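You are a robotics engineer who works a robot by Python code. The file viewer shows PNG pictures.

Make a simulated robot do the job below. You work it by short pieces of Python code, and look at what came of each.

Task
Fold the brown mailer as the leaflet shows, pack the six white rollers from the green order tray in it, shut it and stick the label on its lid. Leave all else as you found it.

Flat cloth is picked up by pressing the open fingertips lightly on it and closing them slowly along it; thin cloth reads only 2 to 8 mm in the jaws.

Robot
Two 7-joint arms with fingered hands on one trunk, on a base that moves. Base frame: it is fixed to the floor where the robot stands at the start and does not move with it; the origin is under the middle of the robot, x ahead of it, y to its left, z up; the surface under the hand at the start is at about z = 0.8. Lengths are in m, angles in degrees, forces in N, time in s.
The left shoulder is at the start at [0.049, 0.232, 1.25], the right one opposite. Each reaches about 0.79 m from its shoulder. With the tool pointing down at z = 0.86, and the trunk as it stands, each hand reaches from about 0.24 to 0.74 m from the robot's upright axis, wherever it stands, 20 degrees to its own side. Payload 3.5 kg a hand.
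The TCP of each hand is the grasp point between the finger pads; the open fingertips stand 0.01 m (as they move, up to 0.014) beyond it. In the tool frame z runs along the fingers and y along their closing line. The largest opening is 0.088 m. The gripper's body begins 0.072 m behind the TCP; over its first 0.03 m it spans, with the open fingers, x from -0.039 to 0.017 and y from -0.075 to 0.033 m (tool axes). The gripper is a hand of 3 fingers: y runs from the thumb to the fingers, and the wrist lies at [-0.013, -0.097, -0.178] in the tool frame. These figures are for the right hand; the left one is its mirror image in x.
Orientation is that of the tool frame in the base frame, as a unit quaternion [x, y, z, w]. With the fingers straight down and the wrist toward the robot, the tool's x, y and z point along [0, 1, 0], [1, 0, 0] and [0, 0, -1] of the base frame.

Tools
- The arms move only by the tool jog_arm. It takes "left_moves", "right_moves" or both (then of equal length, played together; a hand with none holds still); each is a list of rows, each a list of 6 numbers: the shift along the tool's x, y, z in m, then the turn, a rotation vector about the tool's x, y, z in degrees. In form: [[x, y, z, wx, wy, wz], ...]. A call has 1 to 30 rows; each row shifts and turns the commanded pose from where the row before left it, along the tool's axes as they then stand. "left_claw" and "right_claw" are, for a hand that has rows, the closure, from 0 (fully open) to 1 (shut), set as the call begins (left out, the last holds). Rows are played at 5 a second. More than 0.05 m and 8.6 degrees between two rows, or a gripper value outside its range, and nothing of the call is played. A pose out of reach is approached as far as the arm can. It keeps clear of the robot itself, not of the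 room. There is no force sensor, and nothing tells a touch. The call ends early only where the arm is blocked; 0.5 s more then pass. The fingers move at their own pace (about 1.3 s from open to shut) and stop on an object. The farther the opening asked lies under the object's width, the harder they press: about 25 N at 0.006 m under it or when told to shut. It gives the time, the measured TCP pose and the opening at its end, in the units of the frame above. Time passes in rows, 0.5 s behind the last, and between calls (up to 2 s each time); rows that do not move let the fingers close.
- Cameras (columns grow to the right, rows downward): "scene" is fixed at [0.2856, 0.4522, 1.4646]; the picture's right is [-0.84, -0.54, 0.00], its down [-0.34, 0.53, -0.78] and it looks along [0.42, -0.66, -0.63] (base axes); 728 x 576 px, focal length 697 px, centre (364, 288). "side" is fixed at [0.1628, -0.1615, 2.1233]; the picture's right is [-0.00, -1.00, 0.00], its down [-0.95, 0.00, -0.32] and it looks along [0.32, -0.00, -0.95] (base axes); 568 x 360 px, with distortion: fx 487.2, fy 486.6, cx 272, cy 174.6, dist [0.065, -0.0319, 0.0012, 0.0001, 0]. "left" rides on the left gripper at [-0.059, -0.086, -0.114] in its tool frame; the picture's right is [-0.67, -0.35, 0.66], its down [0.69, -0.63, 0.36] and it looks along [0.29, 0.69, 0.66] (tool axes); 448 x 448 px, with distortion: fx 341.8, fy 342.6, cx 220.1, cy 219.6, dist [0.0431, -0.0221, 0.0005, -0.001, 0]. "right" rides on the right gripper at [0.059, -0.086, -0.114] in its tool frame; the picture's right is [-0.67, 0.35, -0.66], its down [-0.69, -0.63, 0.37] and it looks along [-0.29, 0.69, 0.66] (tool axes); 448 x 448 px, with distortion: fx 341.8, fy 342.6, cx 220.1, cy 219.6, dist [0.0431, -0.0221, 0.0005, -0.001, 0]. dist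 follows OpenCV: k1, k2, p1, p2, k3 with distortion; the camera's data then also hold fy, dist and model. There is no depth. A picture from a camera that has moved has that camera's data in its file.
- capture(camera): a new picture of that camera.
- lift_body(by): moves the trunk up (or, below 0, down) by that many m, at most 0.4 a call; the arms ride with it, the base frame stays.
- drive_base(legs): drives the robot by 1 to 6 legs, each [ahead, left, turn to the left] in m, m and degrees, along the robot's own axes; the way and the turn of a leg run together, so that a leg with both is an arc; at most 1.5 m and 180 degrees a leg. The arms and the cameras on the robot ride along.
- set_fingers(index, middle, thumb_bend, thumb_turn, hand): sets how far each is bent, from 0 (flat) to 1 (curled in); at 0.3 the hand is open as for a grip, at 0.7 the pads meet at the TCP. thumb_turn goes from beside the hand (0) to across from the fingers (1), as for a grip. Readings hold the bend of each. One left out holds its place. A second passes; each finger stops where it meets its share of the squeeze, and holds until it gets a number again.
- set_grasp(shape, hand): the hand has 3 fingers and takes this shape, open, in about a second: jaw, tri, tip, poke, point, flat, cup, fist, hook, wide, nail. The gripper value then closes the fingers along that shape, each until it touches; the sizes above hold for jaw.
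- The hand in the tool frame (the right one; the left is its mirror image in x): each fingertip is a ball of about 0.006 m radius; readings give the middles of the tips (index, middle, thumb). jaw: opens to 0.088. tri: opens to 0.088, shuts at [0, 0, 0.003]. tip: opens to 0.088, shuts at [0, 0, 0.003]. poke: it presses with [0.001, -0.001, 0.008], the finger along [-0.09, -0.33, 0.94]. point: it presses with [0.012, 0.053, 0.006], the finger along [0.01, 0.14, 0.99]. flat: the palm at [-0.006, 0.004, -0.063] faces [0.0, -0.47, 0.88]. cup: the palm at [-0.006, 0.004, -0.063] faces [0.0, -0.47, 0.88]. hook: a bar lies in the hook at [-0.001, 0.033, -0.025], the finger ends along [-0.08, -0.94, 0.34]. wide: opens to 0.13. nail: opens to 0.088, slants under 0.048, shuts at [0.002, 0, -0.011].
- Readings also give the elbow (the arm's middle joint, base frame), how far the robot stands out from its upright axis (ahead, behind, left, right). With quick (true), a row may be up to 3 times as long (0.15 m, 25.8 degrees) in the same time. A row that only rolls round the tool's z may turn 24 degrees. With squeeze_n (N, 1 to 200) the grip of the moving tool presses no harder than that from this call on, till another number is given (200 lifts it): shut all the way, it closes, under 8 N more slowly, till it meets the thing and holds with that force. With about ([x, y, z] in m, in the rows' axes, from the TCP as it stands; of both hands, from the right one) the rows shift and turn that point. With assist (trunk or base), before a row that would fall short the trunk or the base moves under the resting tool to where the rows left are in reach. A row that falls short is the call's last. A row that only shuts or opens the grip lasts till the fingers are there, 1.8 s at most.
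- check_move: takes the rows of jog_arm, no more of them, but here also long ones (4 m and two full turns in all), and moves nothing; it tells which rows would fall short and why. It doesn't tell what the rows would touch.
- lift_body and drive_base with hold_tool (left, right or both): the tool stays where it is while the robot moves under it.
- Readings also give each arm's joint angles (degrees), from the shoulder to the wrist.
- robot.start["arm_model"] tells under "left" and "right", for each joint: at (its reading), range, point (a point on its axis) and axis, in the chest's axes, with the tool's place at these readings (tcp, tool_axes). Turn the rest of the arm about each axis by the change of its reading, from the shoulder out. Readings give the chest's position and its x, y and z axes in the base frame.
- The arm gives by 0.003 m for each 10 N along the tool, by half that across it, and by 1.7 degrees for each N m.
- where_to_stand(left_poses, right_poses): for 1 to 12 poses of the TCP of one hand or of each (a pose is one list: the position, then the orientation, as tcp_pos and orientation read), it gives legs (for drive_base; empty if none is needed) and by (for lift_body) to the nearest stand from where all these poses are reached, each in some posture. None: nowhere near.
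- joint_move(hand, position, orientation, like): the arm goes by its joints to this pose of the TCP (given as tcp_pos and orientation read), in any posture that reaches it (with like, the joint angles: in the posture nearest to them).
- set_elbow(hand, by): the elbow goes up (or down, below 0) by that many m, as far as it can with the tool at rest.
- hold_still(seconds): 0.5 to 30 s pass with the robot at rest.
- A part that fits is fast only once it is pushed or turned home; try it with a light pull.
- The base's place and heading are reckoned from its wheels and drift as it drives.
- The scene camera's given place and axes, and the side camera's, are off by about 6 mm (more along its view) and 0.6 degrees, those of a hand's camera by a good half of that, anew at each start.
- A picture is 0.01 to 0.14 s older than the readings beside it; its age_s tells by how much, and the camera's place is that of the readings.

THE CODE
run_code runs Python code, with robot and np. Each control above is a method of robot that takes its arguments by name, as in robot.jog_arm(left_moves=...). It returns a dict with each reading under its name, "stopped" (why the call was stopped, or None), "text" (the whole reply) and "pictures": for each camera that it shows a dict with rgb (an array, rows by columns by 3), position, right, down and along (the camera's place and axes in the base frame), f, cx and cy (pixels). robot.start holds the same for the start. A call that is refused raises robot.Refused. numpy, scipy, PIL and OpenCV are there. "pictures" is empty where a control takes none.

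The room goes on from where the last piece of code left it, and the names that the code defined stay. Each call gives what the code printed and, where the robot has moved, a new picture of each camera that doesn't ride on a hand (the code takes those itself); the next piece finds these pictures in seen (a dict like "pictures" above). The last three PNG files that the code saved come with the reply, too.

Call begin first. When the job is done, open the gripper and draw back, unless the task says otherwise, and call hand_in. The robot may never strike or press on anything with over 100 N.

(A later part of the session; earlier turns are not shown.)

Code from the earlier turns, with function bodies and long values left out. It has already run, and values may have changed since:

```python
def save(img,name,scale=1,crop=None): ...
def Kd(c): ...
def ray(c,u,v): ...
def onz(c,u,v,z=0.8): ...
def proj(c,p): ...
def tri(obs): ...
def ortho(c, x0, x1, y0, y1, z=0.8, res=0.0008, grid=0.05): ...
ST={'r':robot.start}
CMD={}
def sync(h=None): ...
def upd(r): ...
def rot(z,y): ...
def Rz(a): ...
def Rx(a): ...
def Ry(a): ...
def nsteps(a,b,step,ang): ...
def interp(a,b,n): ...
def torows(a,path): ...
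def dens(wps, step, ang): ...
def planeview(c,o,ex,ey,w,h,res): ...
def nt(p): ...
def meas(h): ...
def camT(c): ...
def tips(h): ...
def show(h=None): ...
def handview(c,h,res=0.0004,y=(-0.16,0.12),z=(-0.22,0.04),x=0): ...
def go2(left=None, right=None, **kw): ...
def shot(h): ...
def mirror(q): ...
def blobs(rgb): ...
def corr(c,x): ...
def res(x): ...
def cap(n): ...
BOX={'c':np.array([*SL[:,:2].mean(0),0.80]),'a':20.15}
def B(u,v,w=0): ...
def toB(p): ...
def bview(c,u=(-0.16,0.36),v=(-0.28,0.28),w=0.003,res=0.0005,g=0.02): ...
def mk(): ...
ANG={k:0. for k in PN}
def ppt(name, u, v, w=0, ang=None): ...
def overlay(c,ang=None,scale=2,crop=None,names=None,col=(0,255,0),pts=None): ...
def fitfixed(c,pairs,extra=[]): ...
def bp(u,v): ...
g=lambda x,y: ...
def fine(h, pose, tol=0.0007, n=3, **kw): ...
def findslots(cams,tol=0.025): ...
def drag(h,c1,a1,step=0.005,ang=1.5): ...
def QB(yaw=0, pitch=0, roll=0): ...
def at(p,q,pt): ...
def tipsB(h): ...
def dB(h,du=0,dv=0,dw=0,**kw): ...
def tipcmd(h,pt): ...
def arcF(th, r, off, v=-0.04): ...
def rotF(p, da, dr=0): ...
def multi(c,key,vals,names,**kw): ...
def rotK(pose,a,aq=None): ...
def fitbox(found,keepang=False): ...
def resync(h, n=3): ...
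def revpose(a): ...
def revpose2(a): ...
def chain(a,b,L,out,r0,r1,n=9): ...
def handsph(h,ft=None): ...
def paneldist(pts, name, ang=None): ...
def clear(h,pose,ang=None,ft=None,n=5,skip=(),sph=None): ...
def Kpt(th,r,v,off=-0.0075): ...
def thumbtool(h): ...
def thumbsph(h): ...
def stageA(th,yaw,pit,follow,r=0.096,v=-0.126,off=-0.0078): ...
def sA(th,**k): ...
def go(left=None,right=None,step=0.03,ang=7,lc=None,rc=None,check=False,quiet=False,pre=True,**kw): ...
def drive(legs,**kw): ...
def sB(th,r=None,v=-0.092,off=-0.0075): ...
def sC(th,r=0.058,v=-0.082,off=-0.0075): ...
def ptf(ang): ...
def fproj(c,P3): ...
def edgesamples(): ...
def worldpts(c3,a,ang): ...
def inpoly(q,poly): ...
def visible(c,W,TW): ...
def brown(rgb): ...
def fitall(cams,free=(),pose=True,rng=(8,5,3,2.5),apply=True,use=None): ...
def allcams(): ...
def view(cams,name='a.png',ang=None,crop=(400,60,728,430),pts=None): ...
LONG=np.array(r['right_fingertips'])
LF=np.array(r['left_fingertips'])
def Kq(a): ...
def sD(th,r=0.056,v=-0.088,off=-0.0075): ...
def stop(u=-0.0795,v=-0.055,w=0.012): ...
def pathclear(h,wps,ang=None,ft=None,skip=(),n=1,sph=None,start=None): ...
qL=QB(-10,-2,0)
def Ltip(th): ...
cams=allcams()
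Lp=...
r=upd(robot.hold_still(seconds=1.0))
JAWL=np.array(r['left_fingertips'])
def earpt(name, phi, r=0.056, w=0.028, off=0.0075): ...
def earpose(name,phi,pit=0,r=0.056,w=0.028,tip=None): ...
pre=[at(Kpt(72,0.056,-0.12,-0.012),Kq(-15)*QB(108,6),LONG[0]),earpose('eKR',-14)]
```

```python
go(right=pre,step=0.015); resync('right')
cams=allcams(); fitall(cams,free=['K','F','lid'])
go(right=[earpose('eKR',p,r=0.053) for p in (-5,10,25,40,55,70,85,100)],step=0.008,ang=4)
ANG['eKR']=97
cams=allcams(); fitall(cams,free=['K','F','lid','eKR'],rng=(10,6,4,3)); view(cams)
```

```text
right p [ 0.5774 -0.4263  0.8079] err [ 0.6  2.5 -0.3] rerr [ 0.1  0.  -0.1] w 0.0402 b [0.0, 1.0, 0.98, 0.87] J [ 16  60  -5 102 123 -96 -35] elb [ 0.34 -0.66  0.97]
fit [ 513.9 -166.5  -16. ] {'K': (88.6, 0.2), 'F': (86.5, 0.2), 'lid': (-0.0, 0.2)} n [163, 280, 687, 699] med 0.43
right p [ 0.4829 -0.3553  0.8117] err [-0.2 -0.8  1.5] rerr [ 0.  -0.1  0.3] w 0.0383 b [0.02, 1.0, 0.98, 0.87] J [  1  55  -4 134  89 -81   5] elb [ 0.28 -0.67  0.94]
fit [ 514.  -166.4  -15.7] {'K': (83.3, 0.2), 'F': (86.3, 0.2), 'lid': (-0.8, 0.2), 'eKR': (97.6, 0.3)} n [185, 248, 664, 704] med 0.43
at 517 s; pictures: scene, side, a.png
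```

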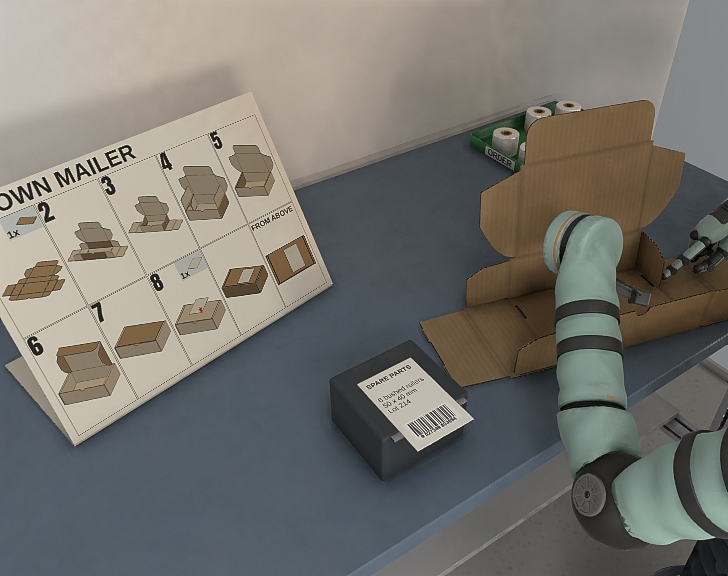

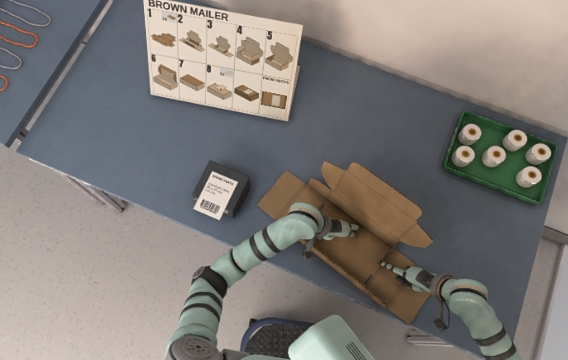

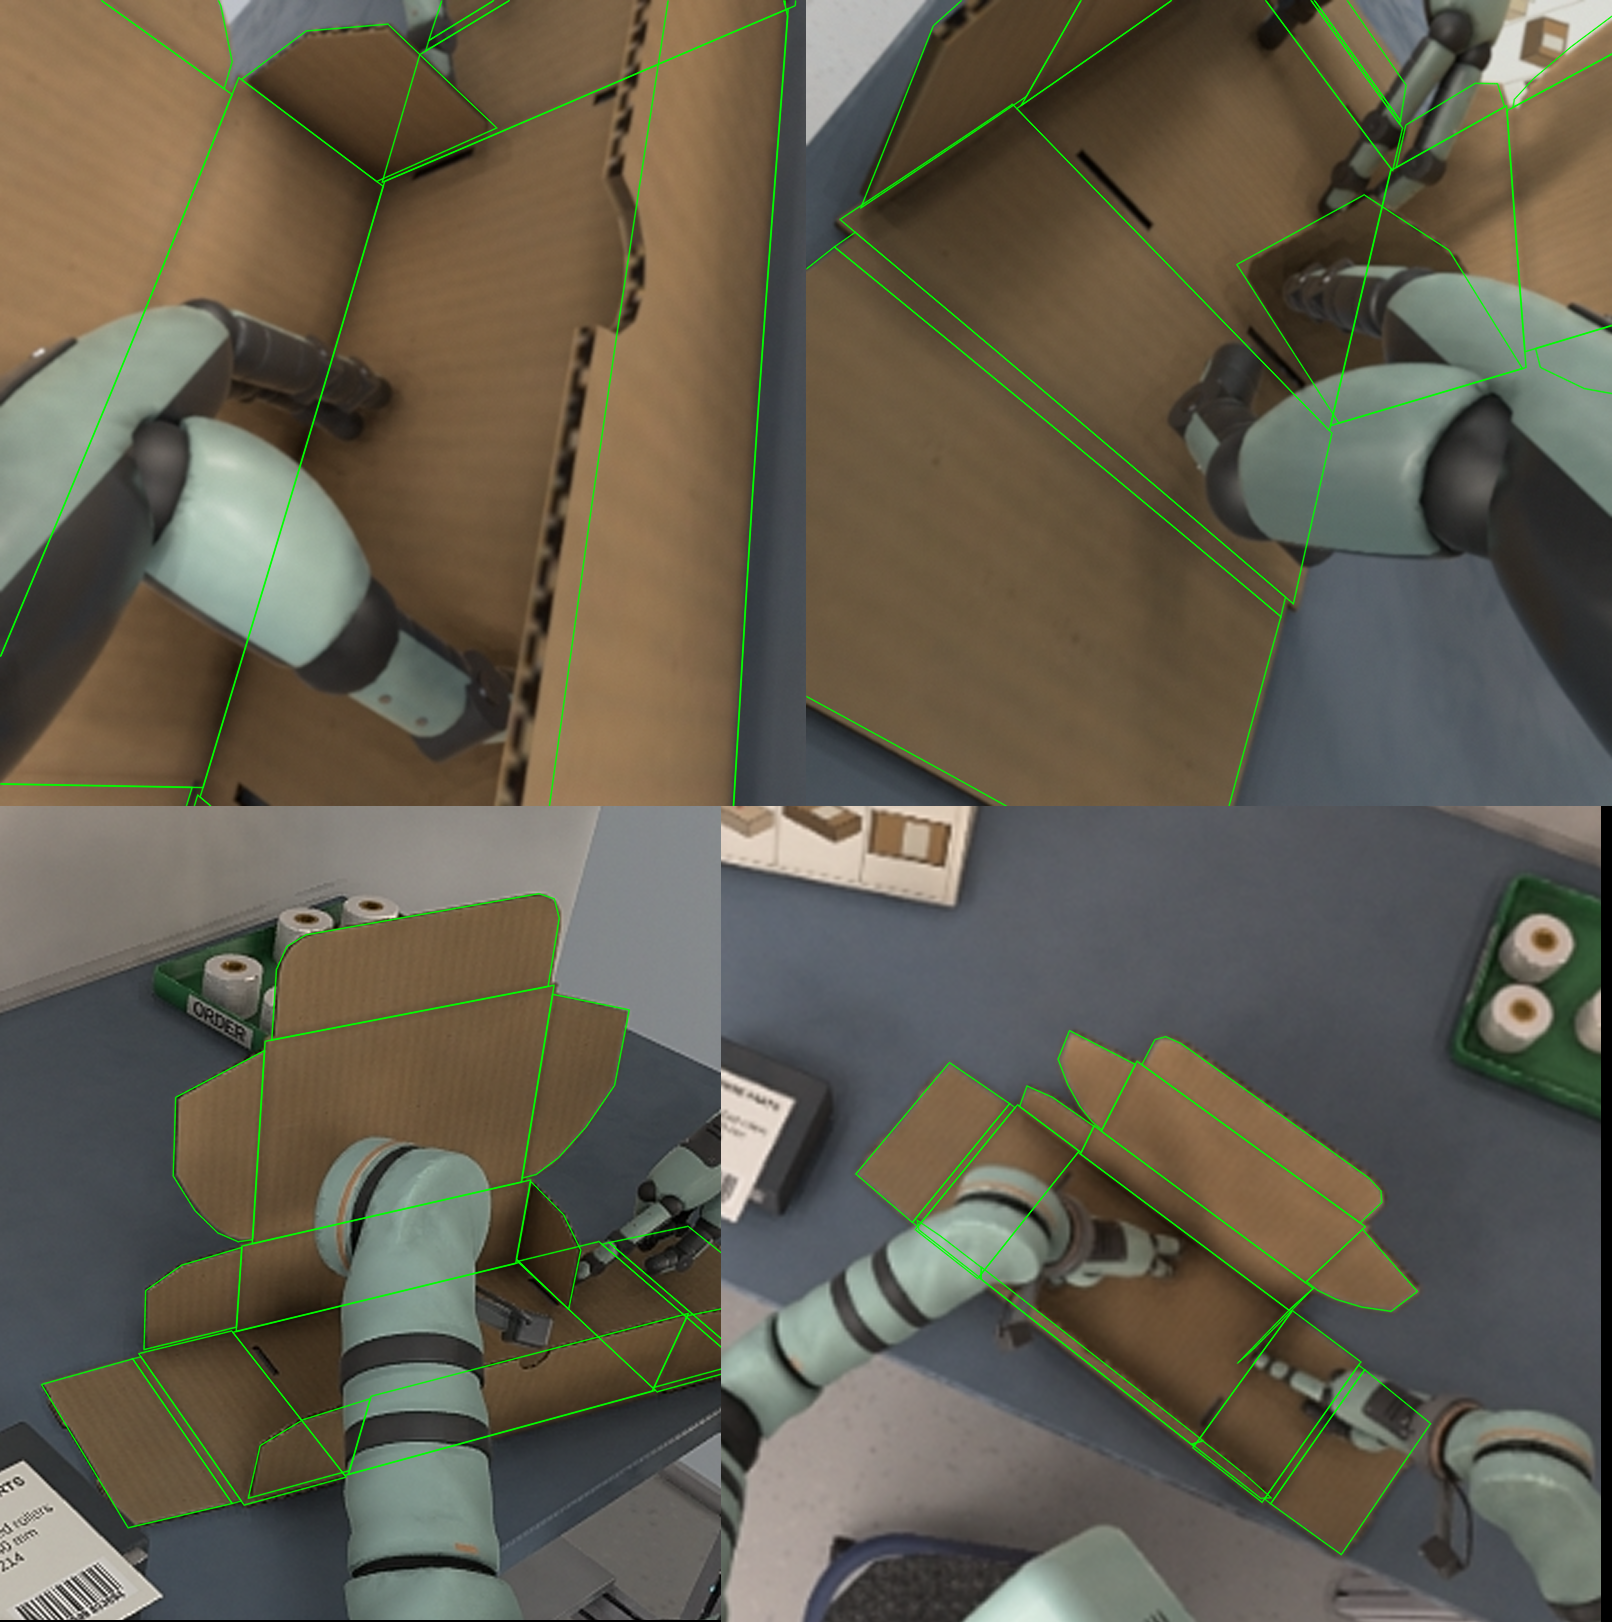

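```python
ANG['K']=88
go(right=[earpose('eKR',p,r=0.053,w=0.026) for p in (110,120,128,135)],step=0.008,ang=4)
ANG['eKR']=132;ANG['K']=84
cams=allcams(); fitall(cams,free=['K','F','lid','eKR'],rng=(10,6,4,3))
ANG['K']=88
go(right=[earpose('eKR',p,r=0.053,w=0.026) for p in (125,110,95,80,70)],step=0.01,ang=4)
ANG['eKR']=91
cams=allcams(); fitall(cams,free=['K','F','lid','eKR'],rng=(10,6,4,3)); view(cams)
```

```text
right p [ 0.4957 -0.3293  0.8082] err [-0.9 -2.9 -0.2] rerr [-0.1  0.   0.1] w 0.042 b [0.0, 1.0, 0.98, 0.87] J [  7  52 -10 134  82 -83  15] elb [ 0.3  -0.65  0.92]
fit [ 513.5 -166.3  -15.9] {'K': (81.4, 0.2), 'F': (86.9, 0.2), 'lid': (-0.9, 0.3), 'eKR': (134.3, 0.2)} n [203, 189, 670, 683] med 0.5
right p [ 0.49   -0.384   0.8096] err [-1.3 -0.3  1.1] rerr [ 0.  -0.1 -0.1] w 0.04 b [0.01, 1.0, 0.98, 0.87] J [ -2  59   0 129  99 -79  -9] elb [ 0.27 -0.68  0.96]
fit [ 513.9 -165.8  -15.7] {'K': (88.5, 0.2), 'F': (86.5, 0.2), 'lid': (-12.6, 0.3), 'eKR': (94.3, 0.4)} n [171, 243, 549, 700] med 0.56
at 525 s; pictures: scene, side, a.png
```

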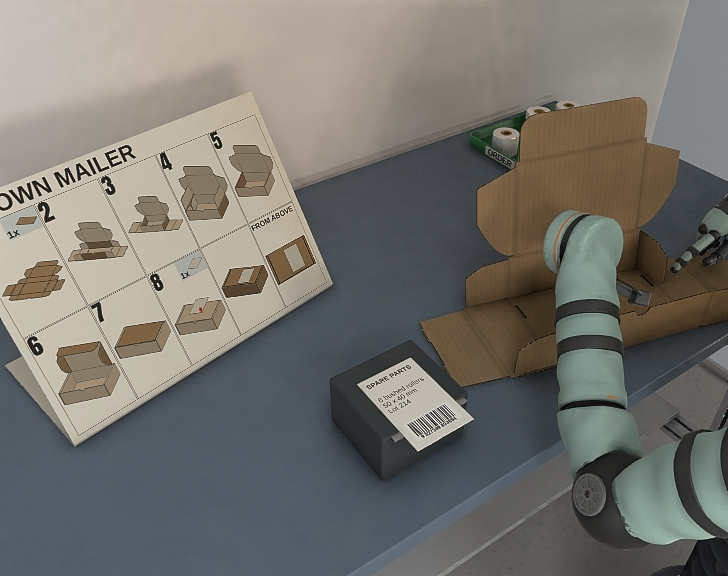

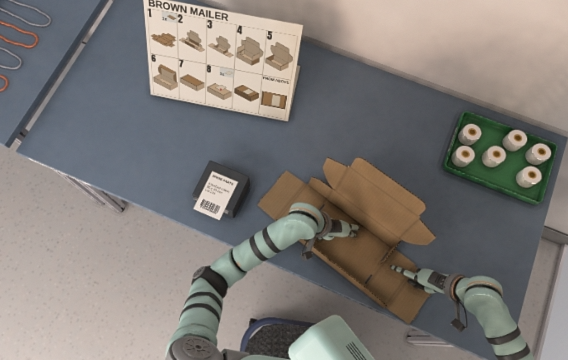

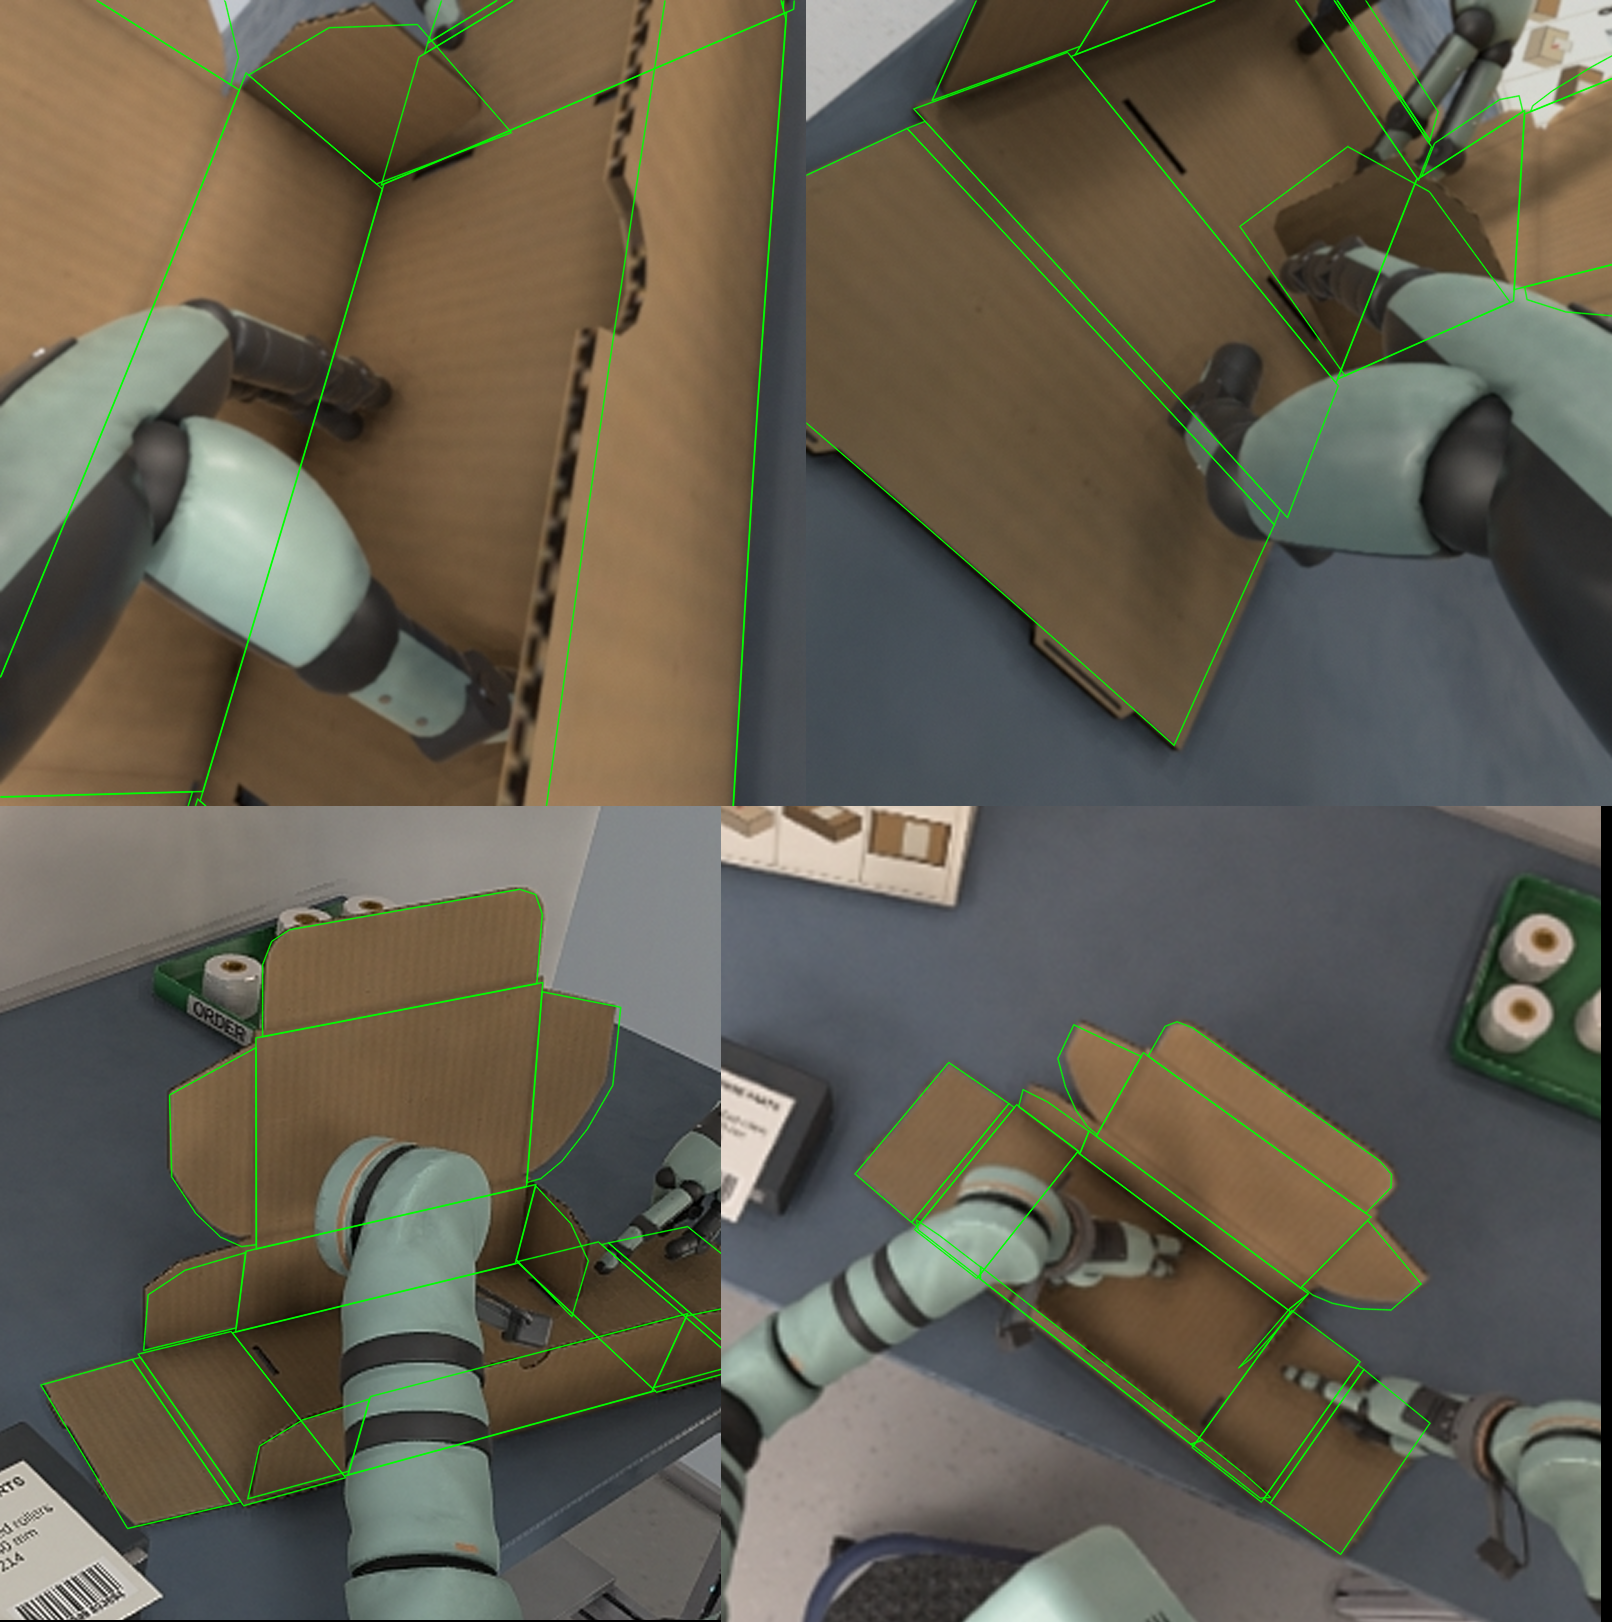

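```python
ANG.update(K=80,lid=-1,eKR=92)
fitall(cams,free=['K','F','lid','eKR'],rng=(10,6,4,3))
for i in range(2):
    r=upd(robot.hold_still(seconds=4))
    cams=allcams(); fitall(cams,free=['K','F','lid','eKR'],rng=(10,6,4,3))
view(cams)
```

```text
fit [ 513.7 -166.3  -15.8] {'K': (79.2, 0.2), 'F': (86.6, 0.2), 'lid': (-0.3, 0.2), 'eKR': (91.8, 0.3)} n [195, 275, 655, 703] med 0.47
fit [ 513.7 -166.4  -15.8] {'K': (79.1, 0.2), 'F': (86.7, 0.2), 'lid': (-0.2, 0.2), 'eKR': (91.8, 0.3)} n [195, 275, 660, 709] med 0.46
fit [ 513.7 -166.4  -15.8] {'K': (79.1, 0.2), 'F': (86.7, 0.2), 'lid': (-0.2, 0.2), 'eKR': (92.1, 0.3)} n [193, 270, 661, 691] med 0.45
at 537 s; pictures: scene, side, a.png
```

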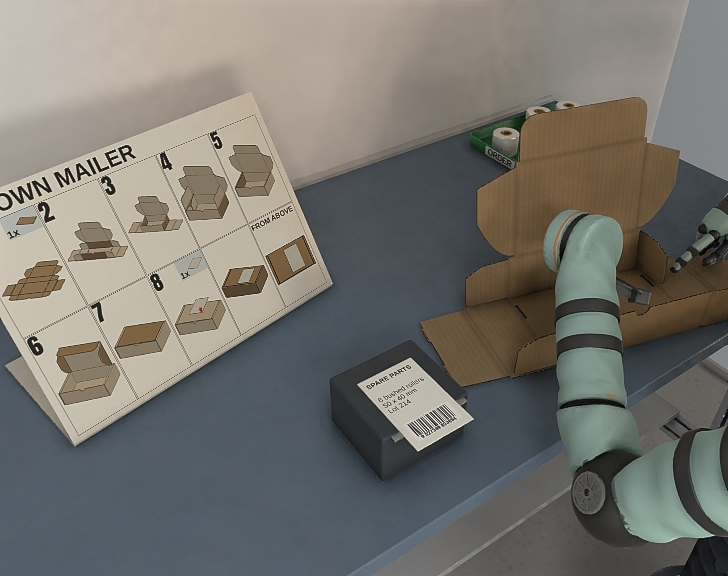

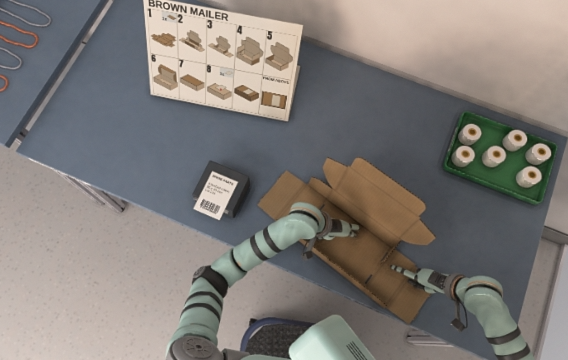

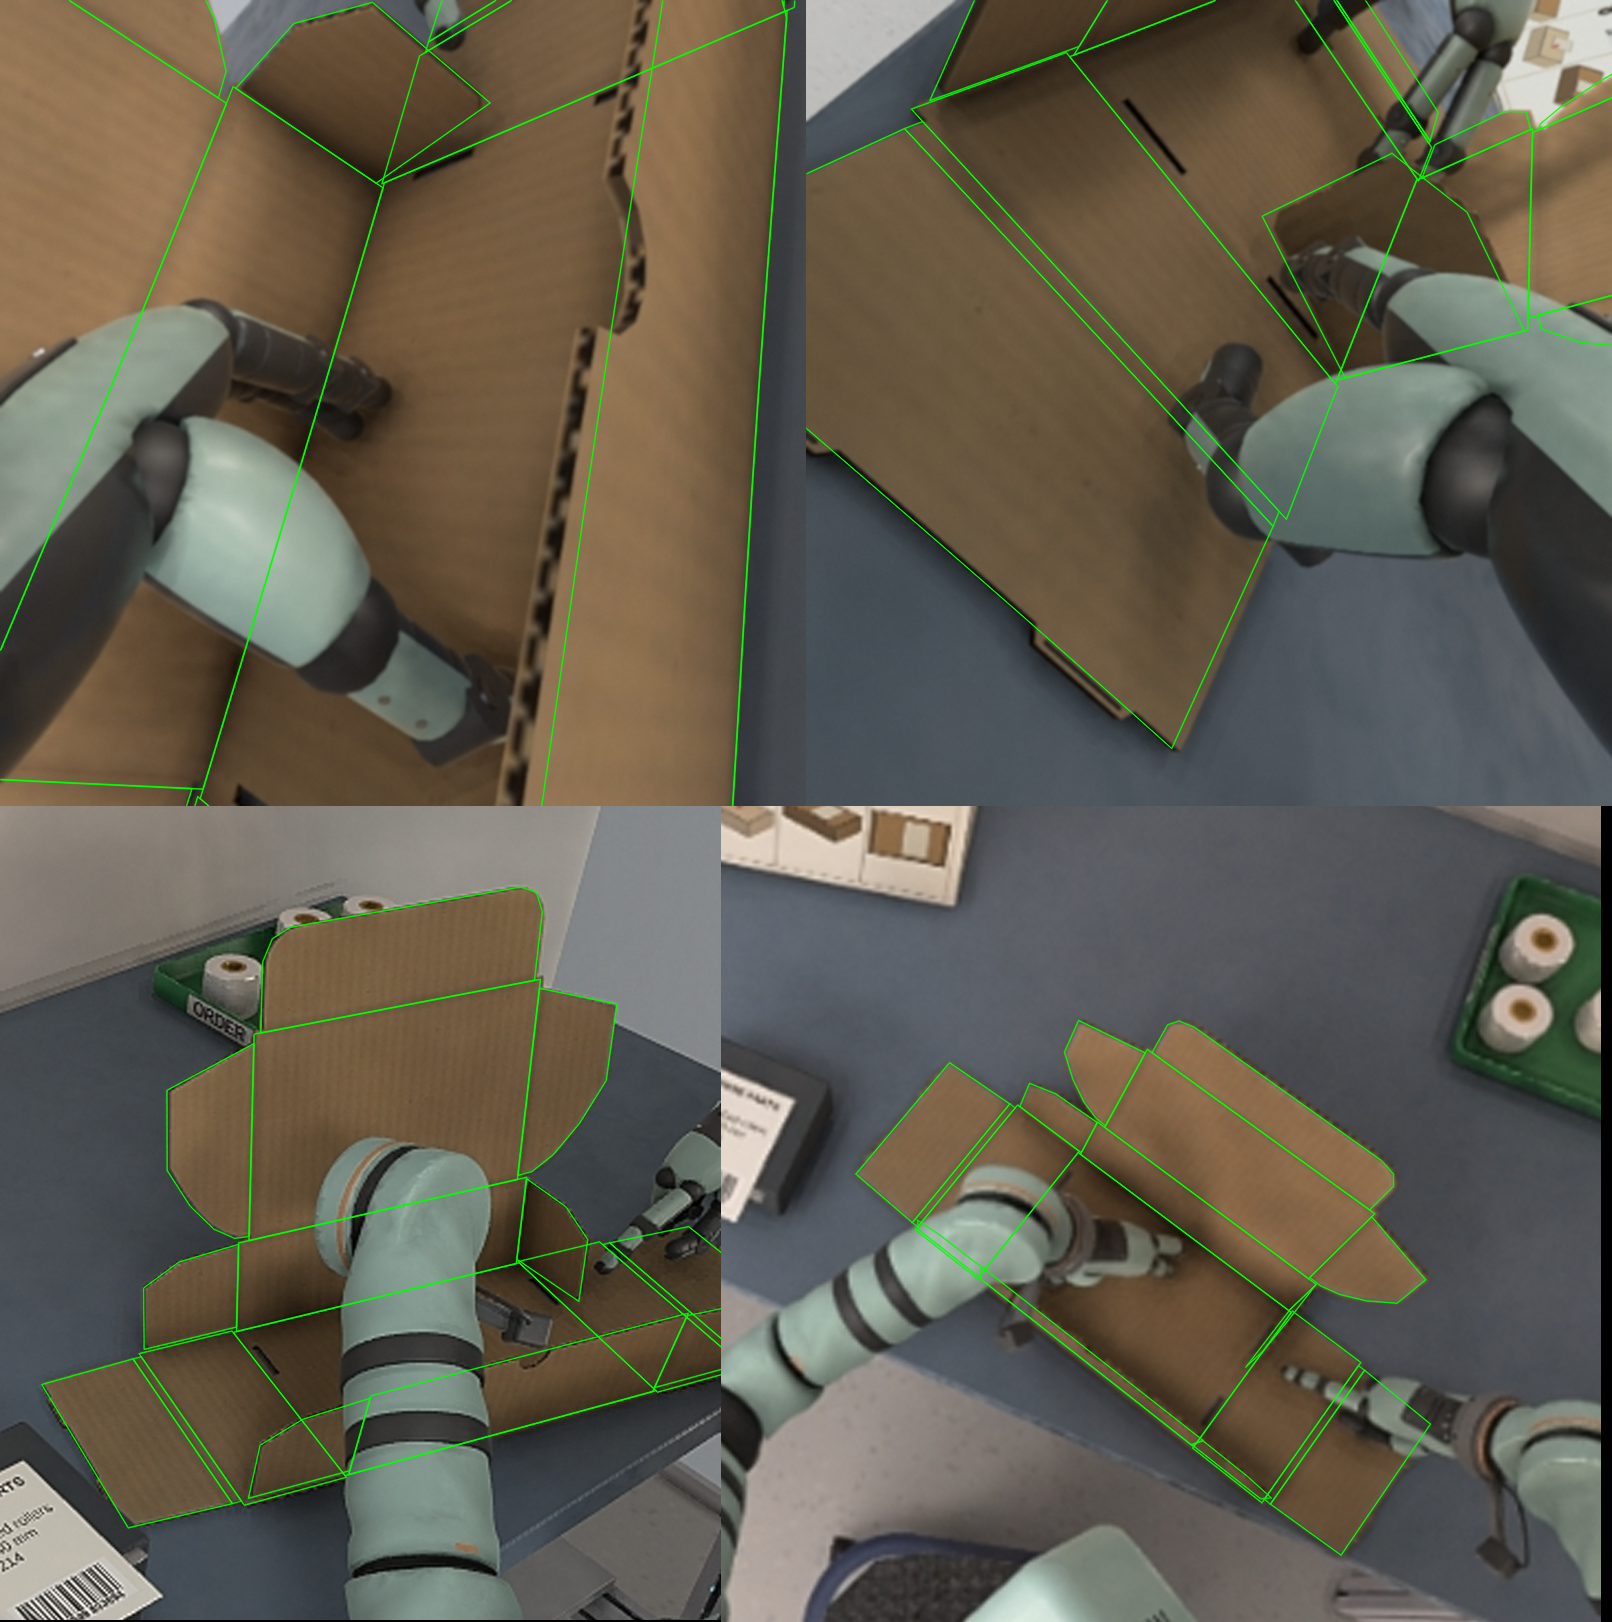

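```python
go(right=[at(B(0.04,-0.2,0.04),QB(92,0),LONG[0]),at(B(0.04,-0.27,0.13),QB(92,0),LONG[0])])
go(left=[(B(0.0,0.03,0.10),QB(-45)),(B(-0.075,-0.03,0.11),QB(0))])
go(left=[CMD['left']]*3,lc=0.6); resync('left')
print(clear('left',(B(-0.0745,-0.03,0.047),QB(0))))
go(left=(B(-0.0745,-0.03,0.047),QB(0)),step=0.012)
cams=allcams(); fitall(cams,free=['K','F','lid','eKR']); view(cams)
```

```text
right p [ 0.4679 -0.5188  0.9095] err [ 0.3 -1.4  0.1] rerr [ 0.  -0.1 -0.2] w 0.04 b [0.01, 1.0, 0.98, 0.87] J [-30  67  41 126 133 -89 -23] elb [ 0.19 -0.72  1.05]
left p [ 0.4324 -0.1769  0.9094] err [-1.  -2.  -0.6] rerr [-0.3 -0.3  0.1] w 0.083 b [0.3, 0.3, 0.34, 0.97] J [  58   14  -54  131   82 -145  115] elb [0.32 0.1  0.93]
left p [ 0.4326 -0.1767  0.9092] err [-0.7 -1.8 -0.8] rerr [-0.3 -0.2 -0. ] w 0.036 b [0.54, 0.54, 0.53, 1.0] J [  58   14  -54  131   82 -145  115] elb [0.32 0.1  0.93]
[(15.0, 'F', 'index'), (34.8, 'floor', 'middle'), (37.6, 'table', 'middle'), (69.9, 'eFR', 'thumb'), (79.1, 'eKR', 'index')]
left p [ 0.434  -0.1759  0.8465] err [ 0.2 -0.8 -0.5] rerr [-0.2  0.2 -0. ] w 0.036 b [0.54, 0.54, 0.53, 1.0] J [  52   17  -61  127   62 -126  102] elb [0.3  0.12 0.9 ]
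fit [ 514.1 -167.   -15.6] {'K': (79.6, 0.2), 'F': (87.0, 0.2), 'lid': (-0.7, 0.2), 'eKR': (94.2, 0.3)} n [239, 465, 587, 722] med 0.43
at 548 s; pictures: scene, side, a.png
```

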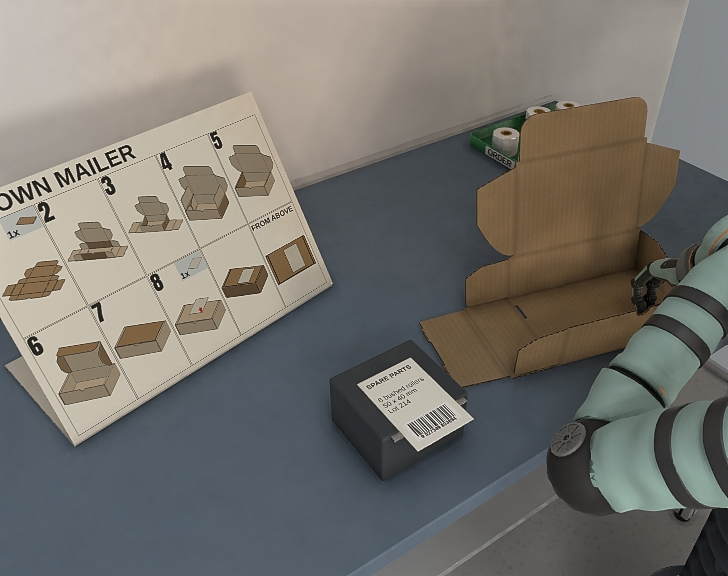

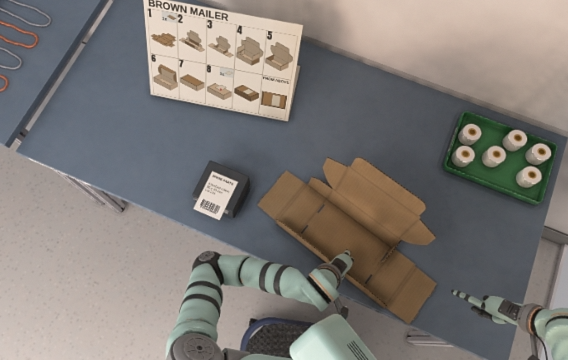

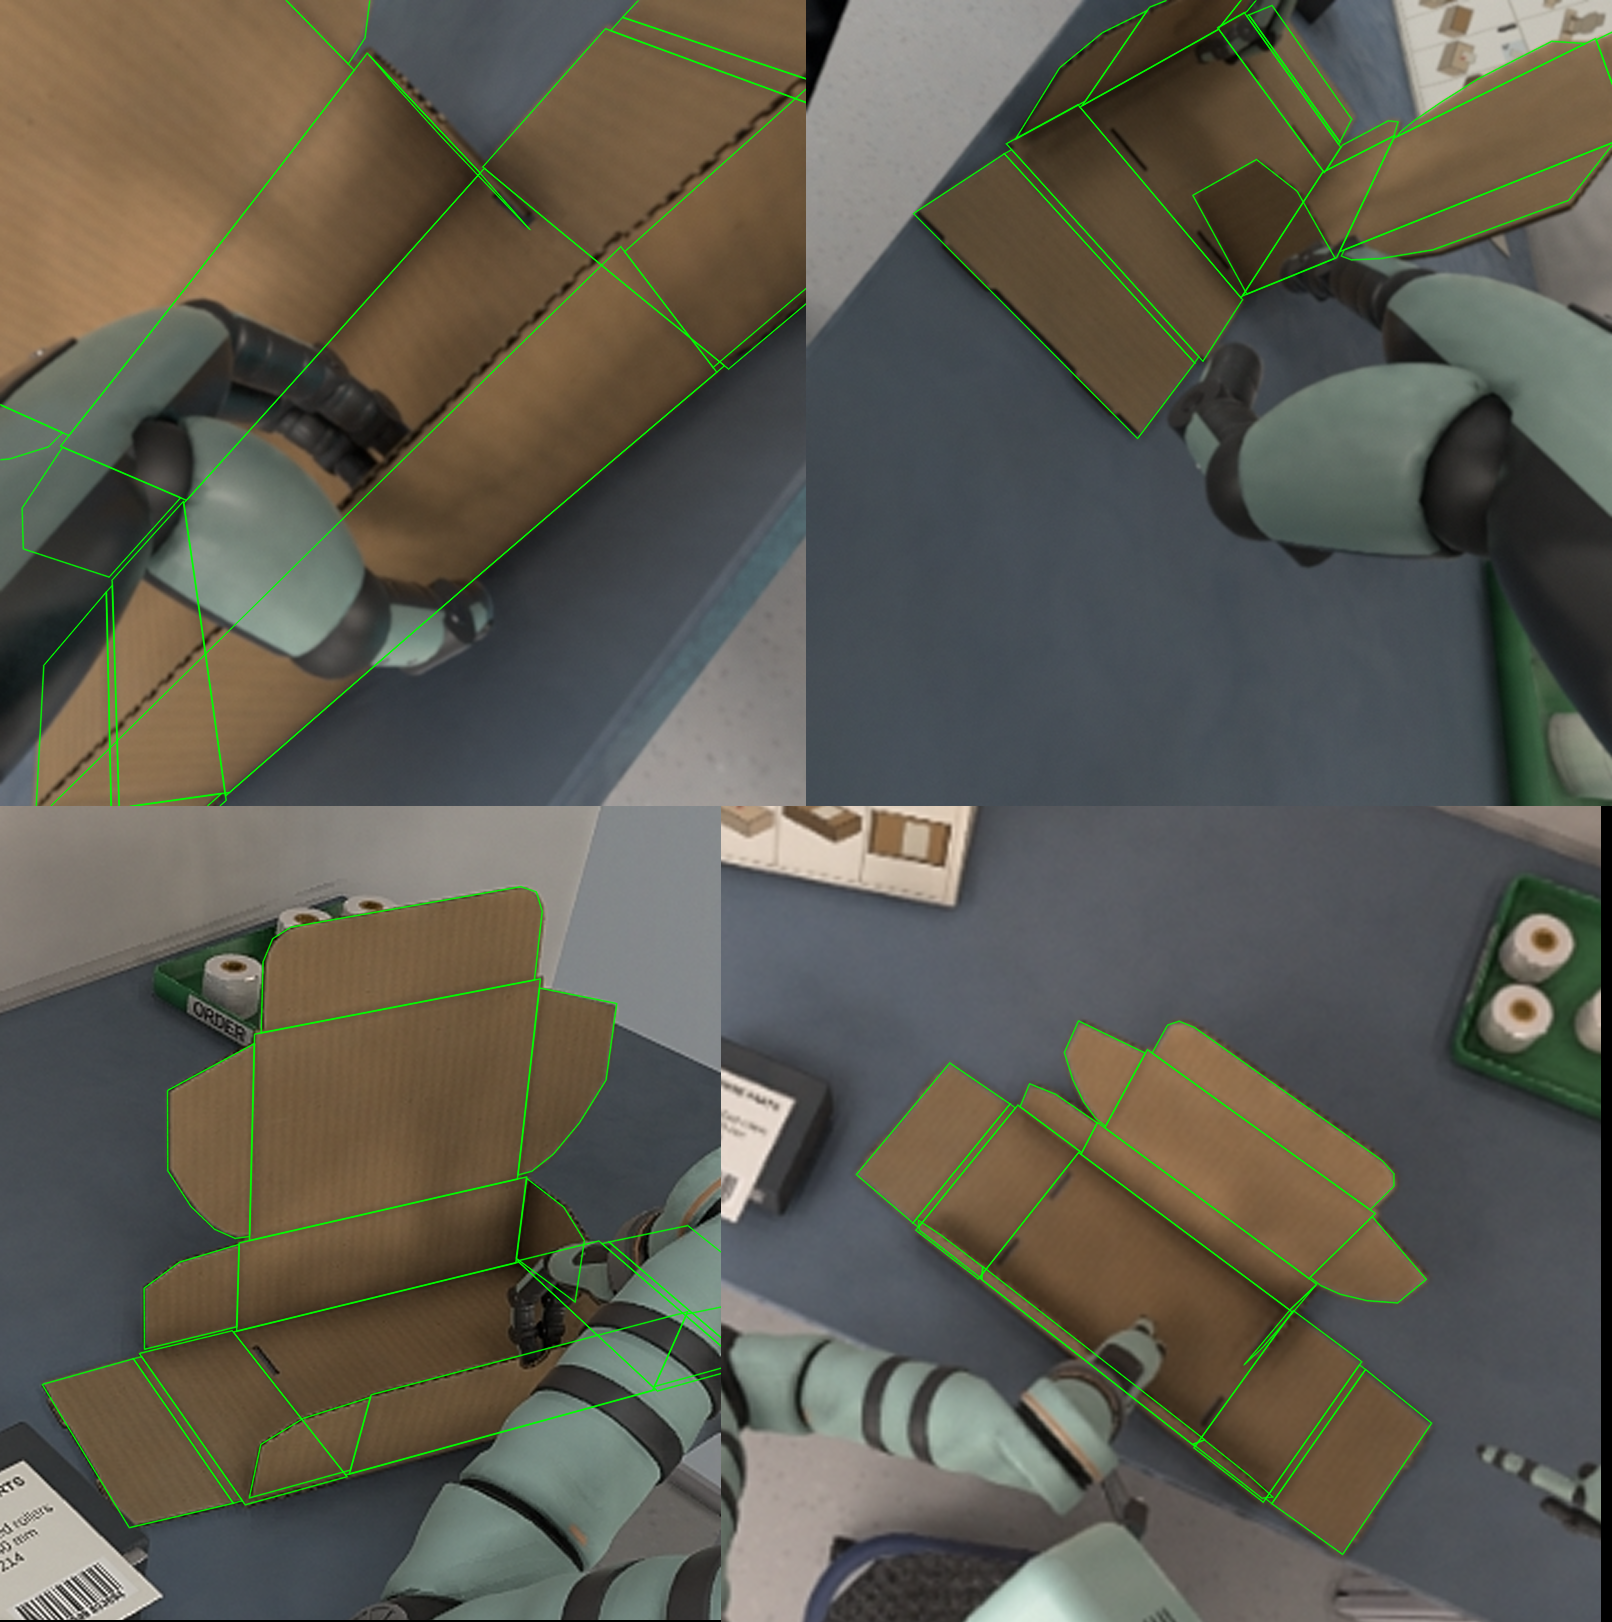

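```python
def dragto(h,c,a,step=0.008):
    p,q=CMD[h]; da=a-BOX['a']; c=np.array([c[0],c[1],0.8]); wp=[]
    for s in np.linspace(0,1,7)[1:]:
        cs=BOX['c']*(1-s)+c*s
        wp.append((cs+Rz(da*s).apply(p-BOX['c']),Rz(da*s)*q))
    go(**{h:wp},step=step,ang=2)
    BOX['c']=c;BOX['a']=a
go(left=[CMD['left']]*4,lc=1,squeeze_n=15)
dragto('left',(0.55,-0.30),-2)
go(left=[CMD['left']]*4,lc=0.6)
cams=allcams(); fitall(cams,use=['floor','oL','iL','oR','iR','F','eFL','eFR'],rng=(16,12,8,5,3)); fitall(cams,free=['K','F','lid','eKR'],rng=(10,6,4,3)); view(cams)
```

```text
left p [ 0.434  -0.176   0.8467] err [ 0.1 -1.  -0.3] rerr [-0.2  0.2 -0. ] w 0.0 b [0.71, 0.71, 0.67, 1.0] J [  52   17  -61  127   62 -126  102] elb [0.3  0.12 0.9 ]
left p [ 0.4737 -0.3279  0.8455] err [-0.2 -1.2 -1.5] rerr [0.  0.3 0.2] w 0.0001 b [0.72, 0.71, 0.67, 1.0] J [  78   -7  -73   92   68 -122  128] elb [ 0.37 -0.02  0.99]
left p [ 0.4737 -0.3275  0.8456] err [-0.1 -0.8 -1.4] rerr [0.1 0.5 0.2] w 0.0359 b [0.54, 0.54, 0.53, 1.0] J [  78   -7  -73   92   68 -122  128] elb [ 0.37 -0.02  0.99]
fit [ 548.1 -304.6   -7.1] {} n [148, 307, 149, 419] med 0.62
fit [ 548.4 -304.9   -7.1] {'K': (80.1, 0.2), 'F': (86.1, 0.2), 'lid': (0.1, 0.2), 'eKR': (93.2, 0.3)} n [247, 389, 579, 797] med 0.51
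at 558 s; pictures: scene, side, a.png
```

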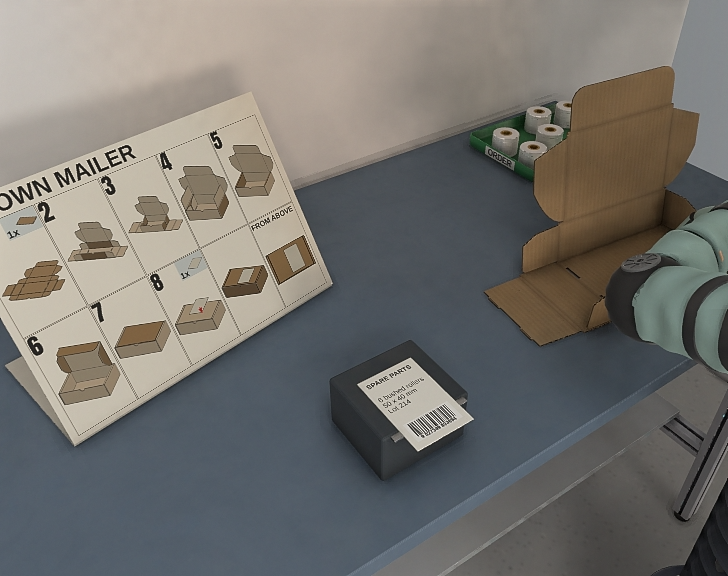

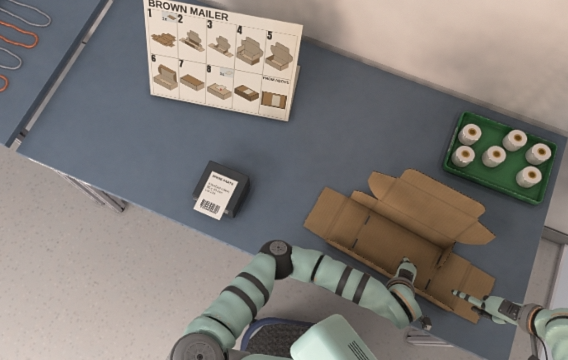

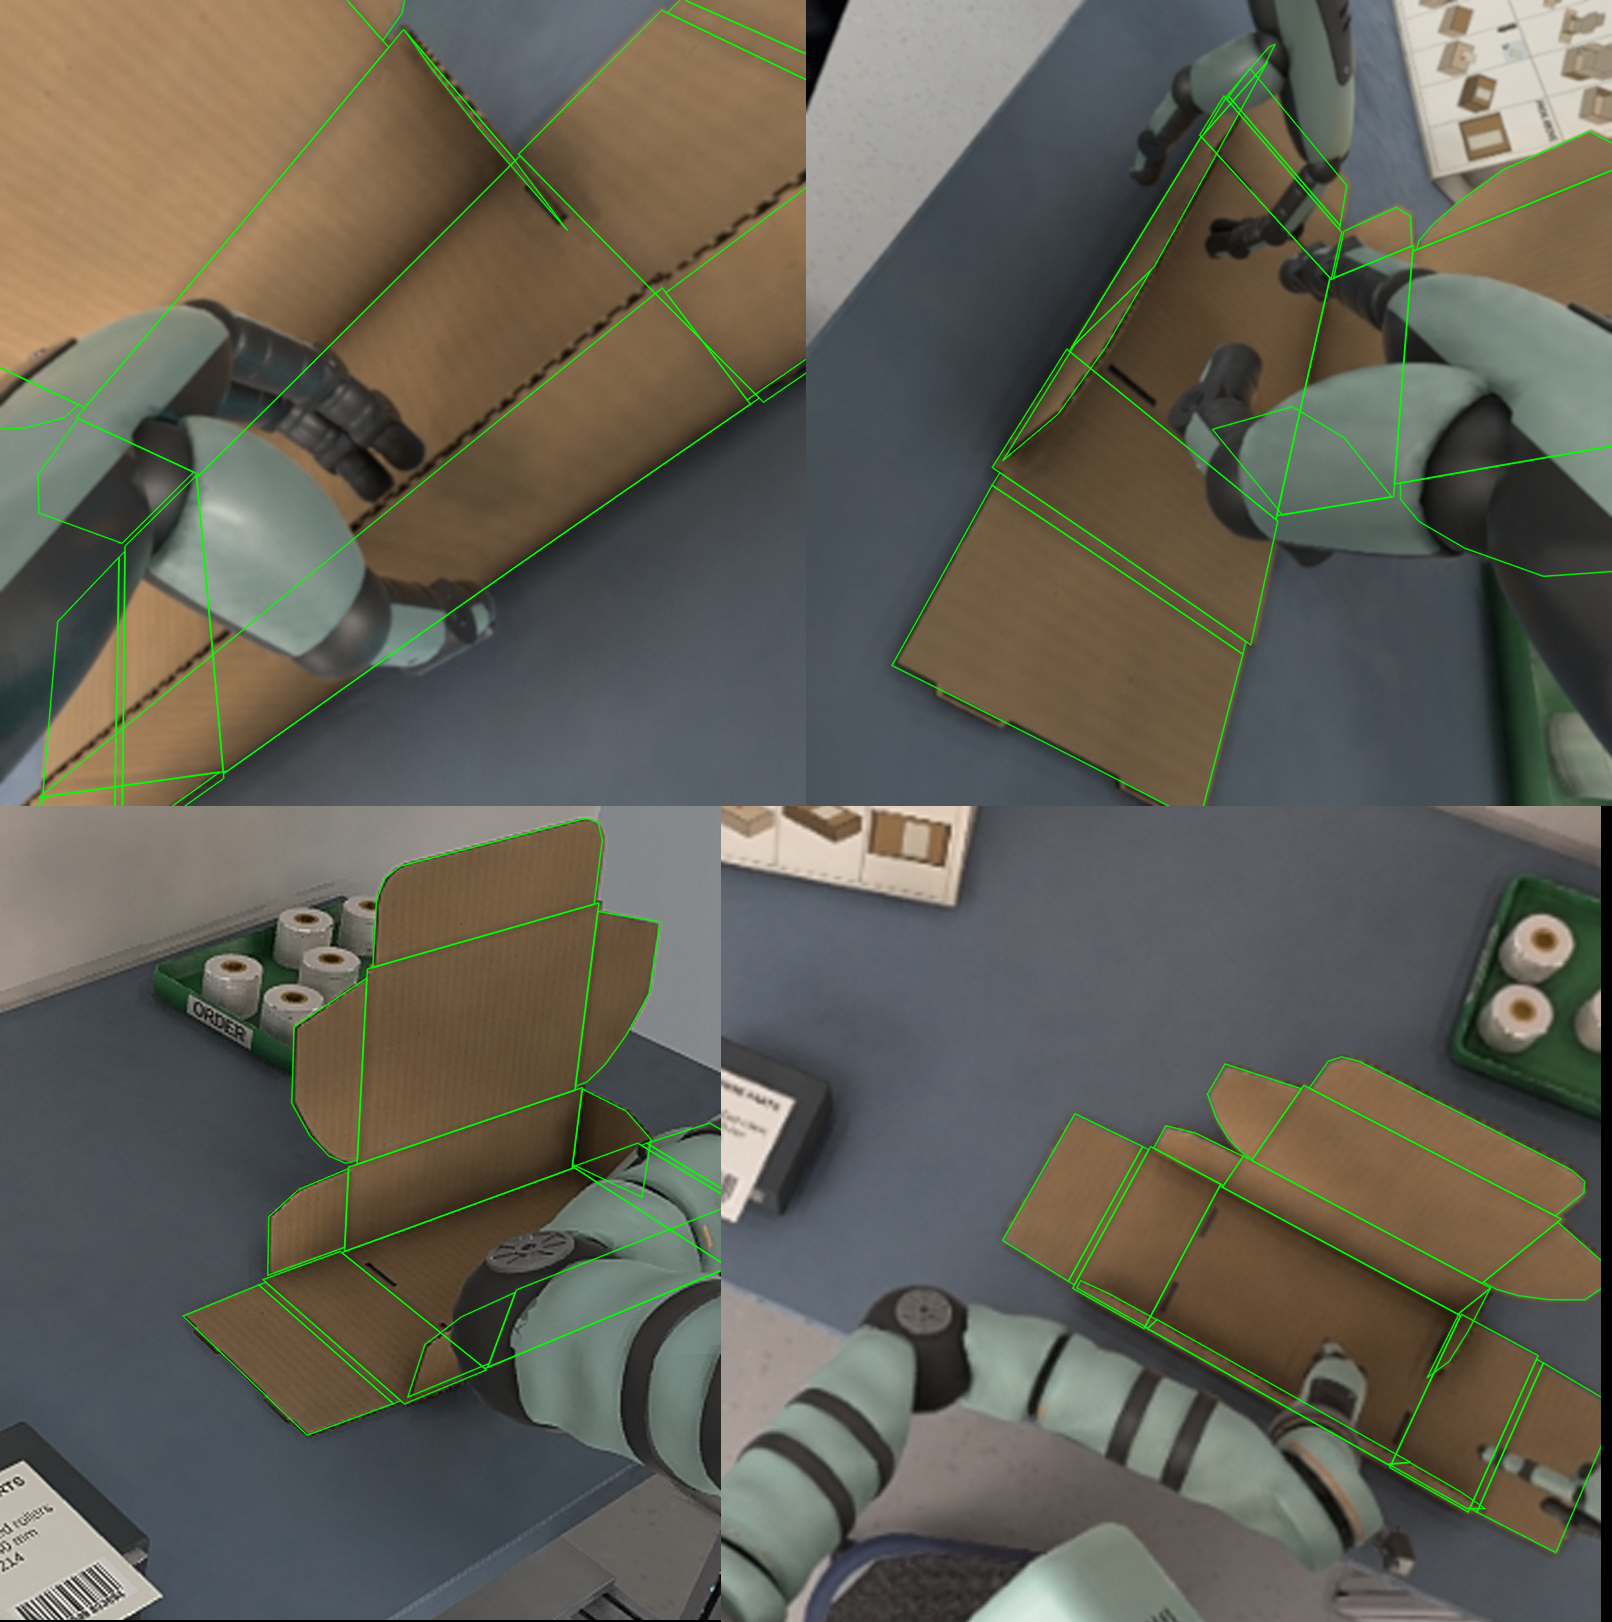

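```python
go(left=[(B(-0.075,-0.03,0.11),QB(0)),(B(-0.03,0.04,0.12),QB(-40))])
r=ST['r']; print([k for k in r if k not in('pictures','text')]); print([l for l in r['text'].split('\n') if l.startswith(('robot','trunk','stands','chest'))])
```

```text
left p [ 0.526  -0.2612  0.9191] err [ 2.4  0.3 -0.9] rerr [0.1 0.2 0.1] w 0.036 b [0.54, 0.54, 0.53, 1.0] J [ 83  16 -63 100  79 -85  59] elb [0.39 0.09 1.05]
['stopped', 't', 'left_tcp_pos', 'left_orientation', 'left_grip_width', 'left_shape', 'left_bend', 'left_fingertips', 'left_joint angles', 'left_elbow', 'right_tcp_pos', 'right_orientation', 'right_grip_width', 'right_shape', 'right_bend', 'right_fingertips', 'right_joint angles', 'right_elbow', "left joints allow a turn about the tool's z of", 'trunk travel left (down, up)', 'robot x, y, heading', 'stands out', 'chest position', 'chest axes']
['trunk travel left (down, up): [-0.2, 0.255]', 'robot x, y, heading: [-0.0028, -0.2312, -7.8]', 'stands out: [0.45, 0.241, 0.302, 0.585]', 'chest position: [0.022, -0.2346, 1.1203]', 'chest axes: [[0.976, -0.1312, -0.174], [0.1336, 0.991, 0.0018], [0.1722, -0.025, 0.9847]]']
at 561 s; pictures: scene, side
```

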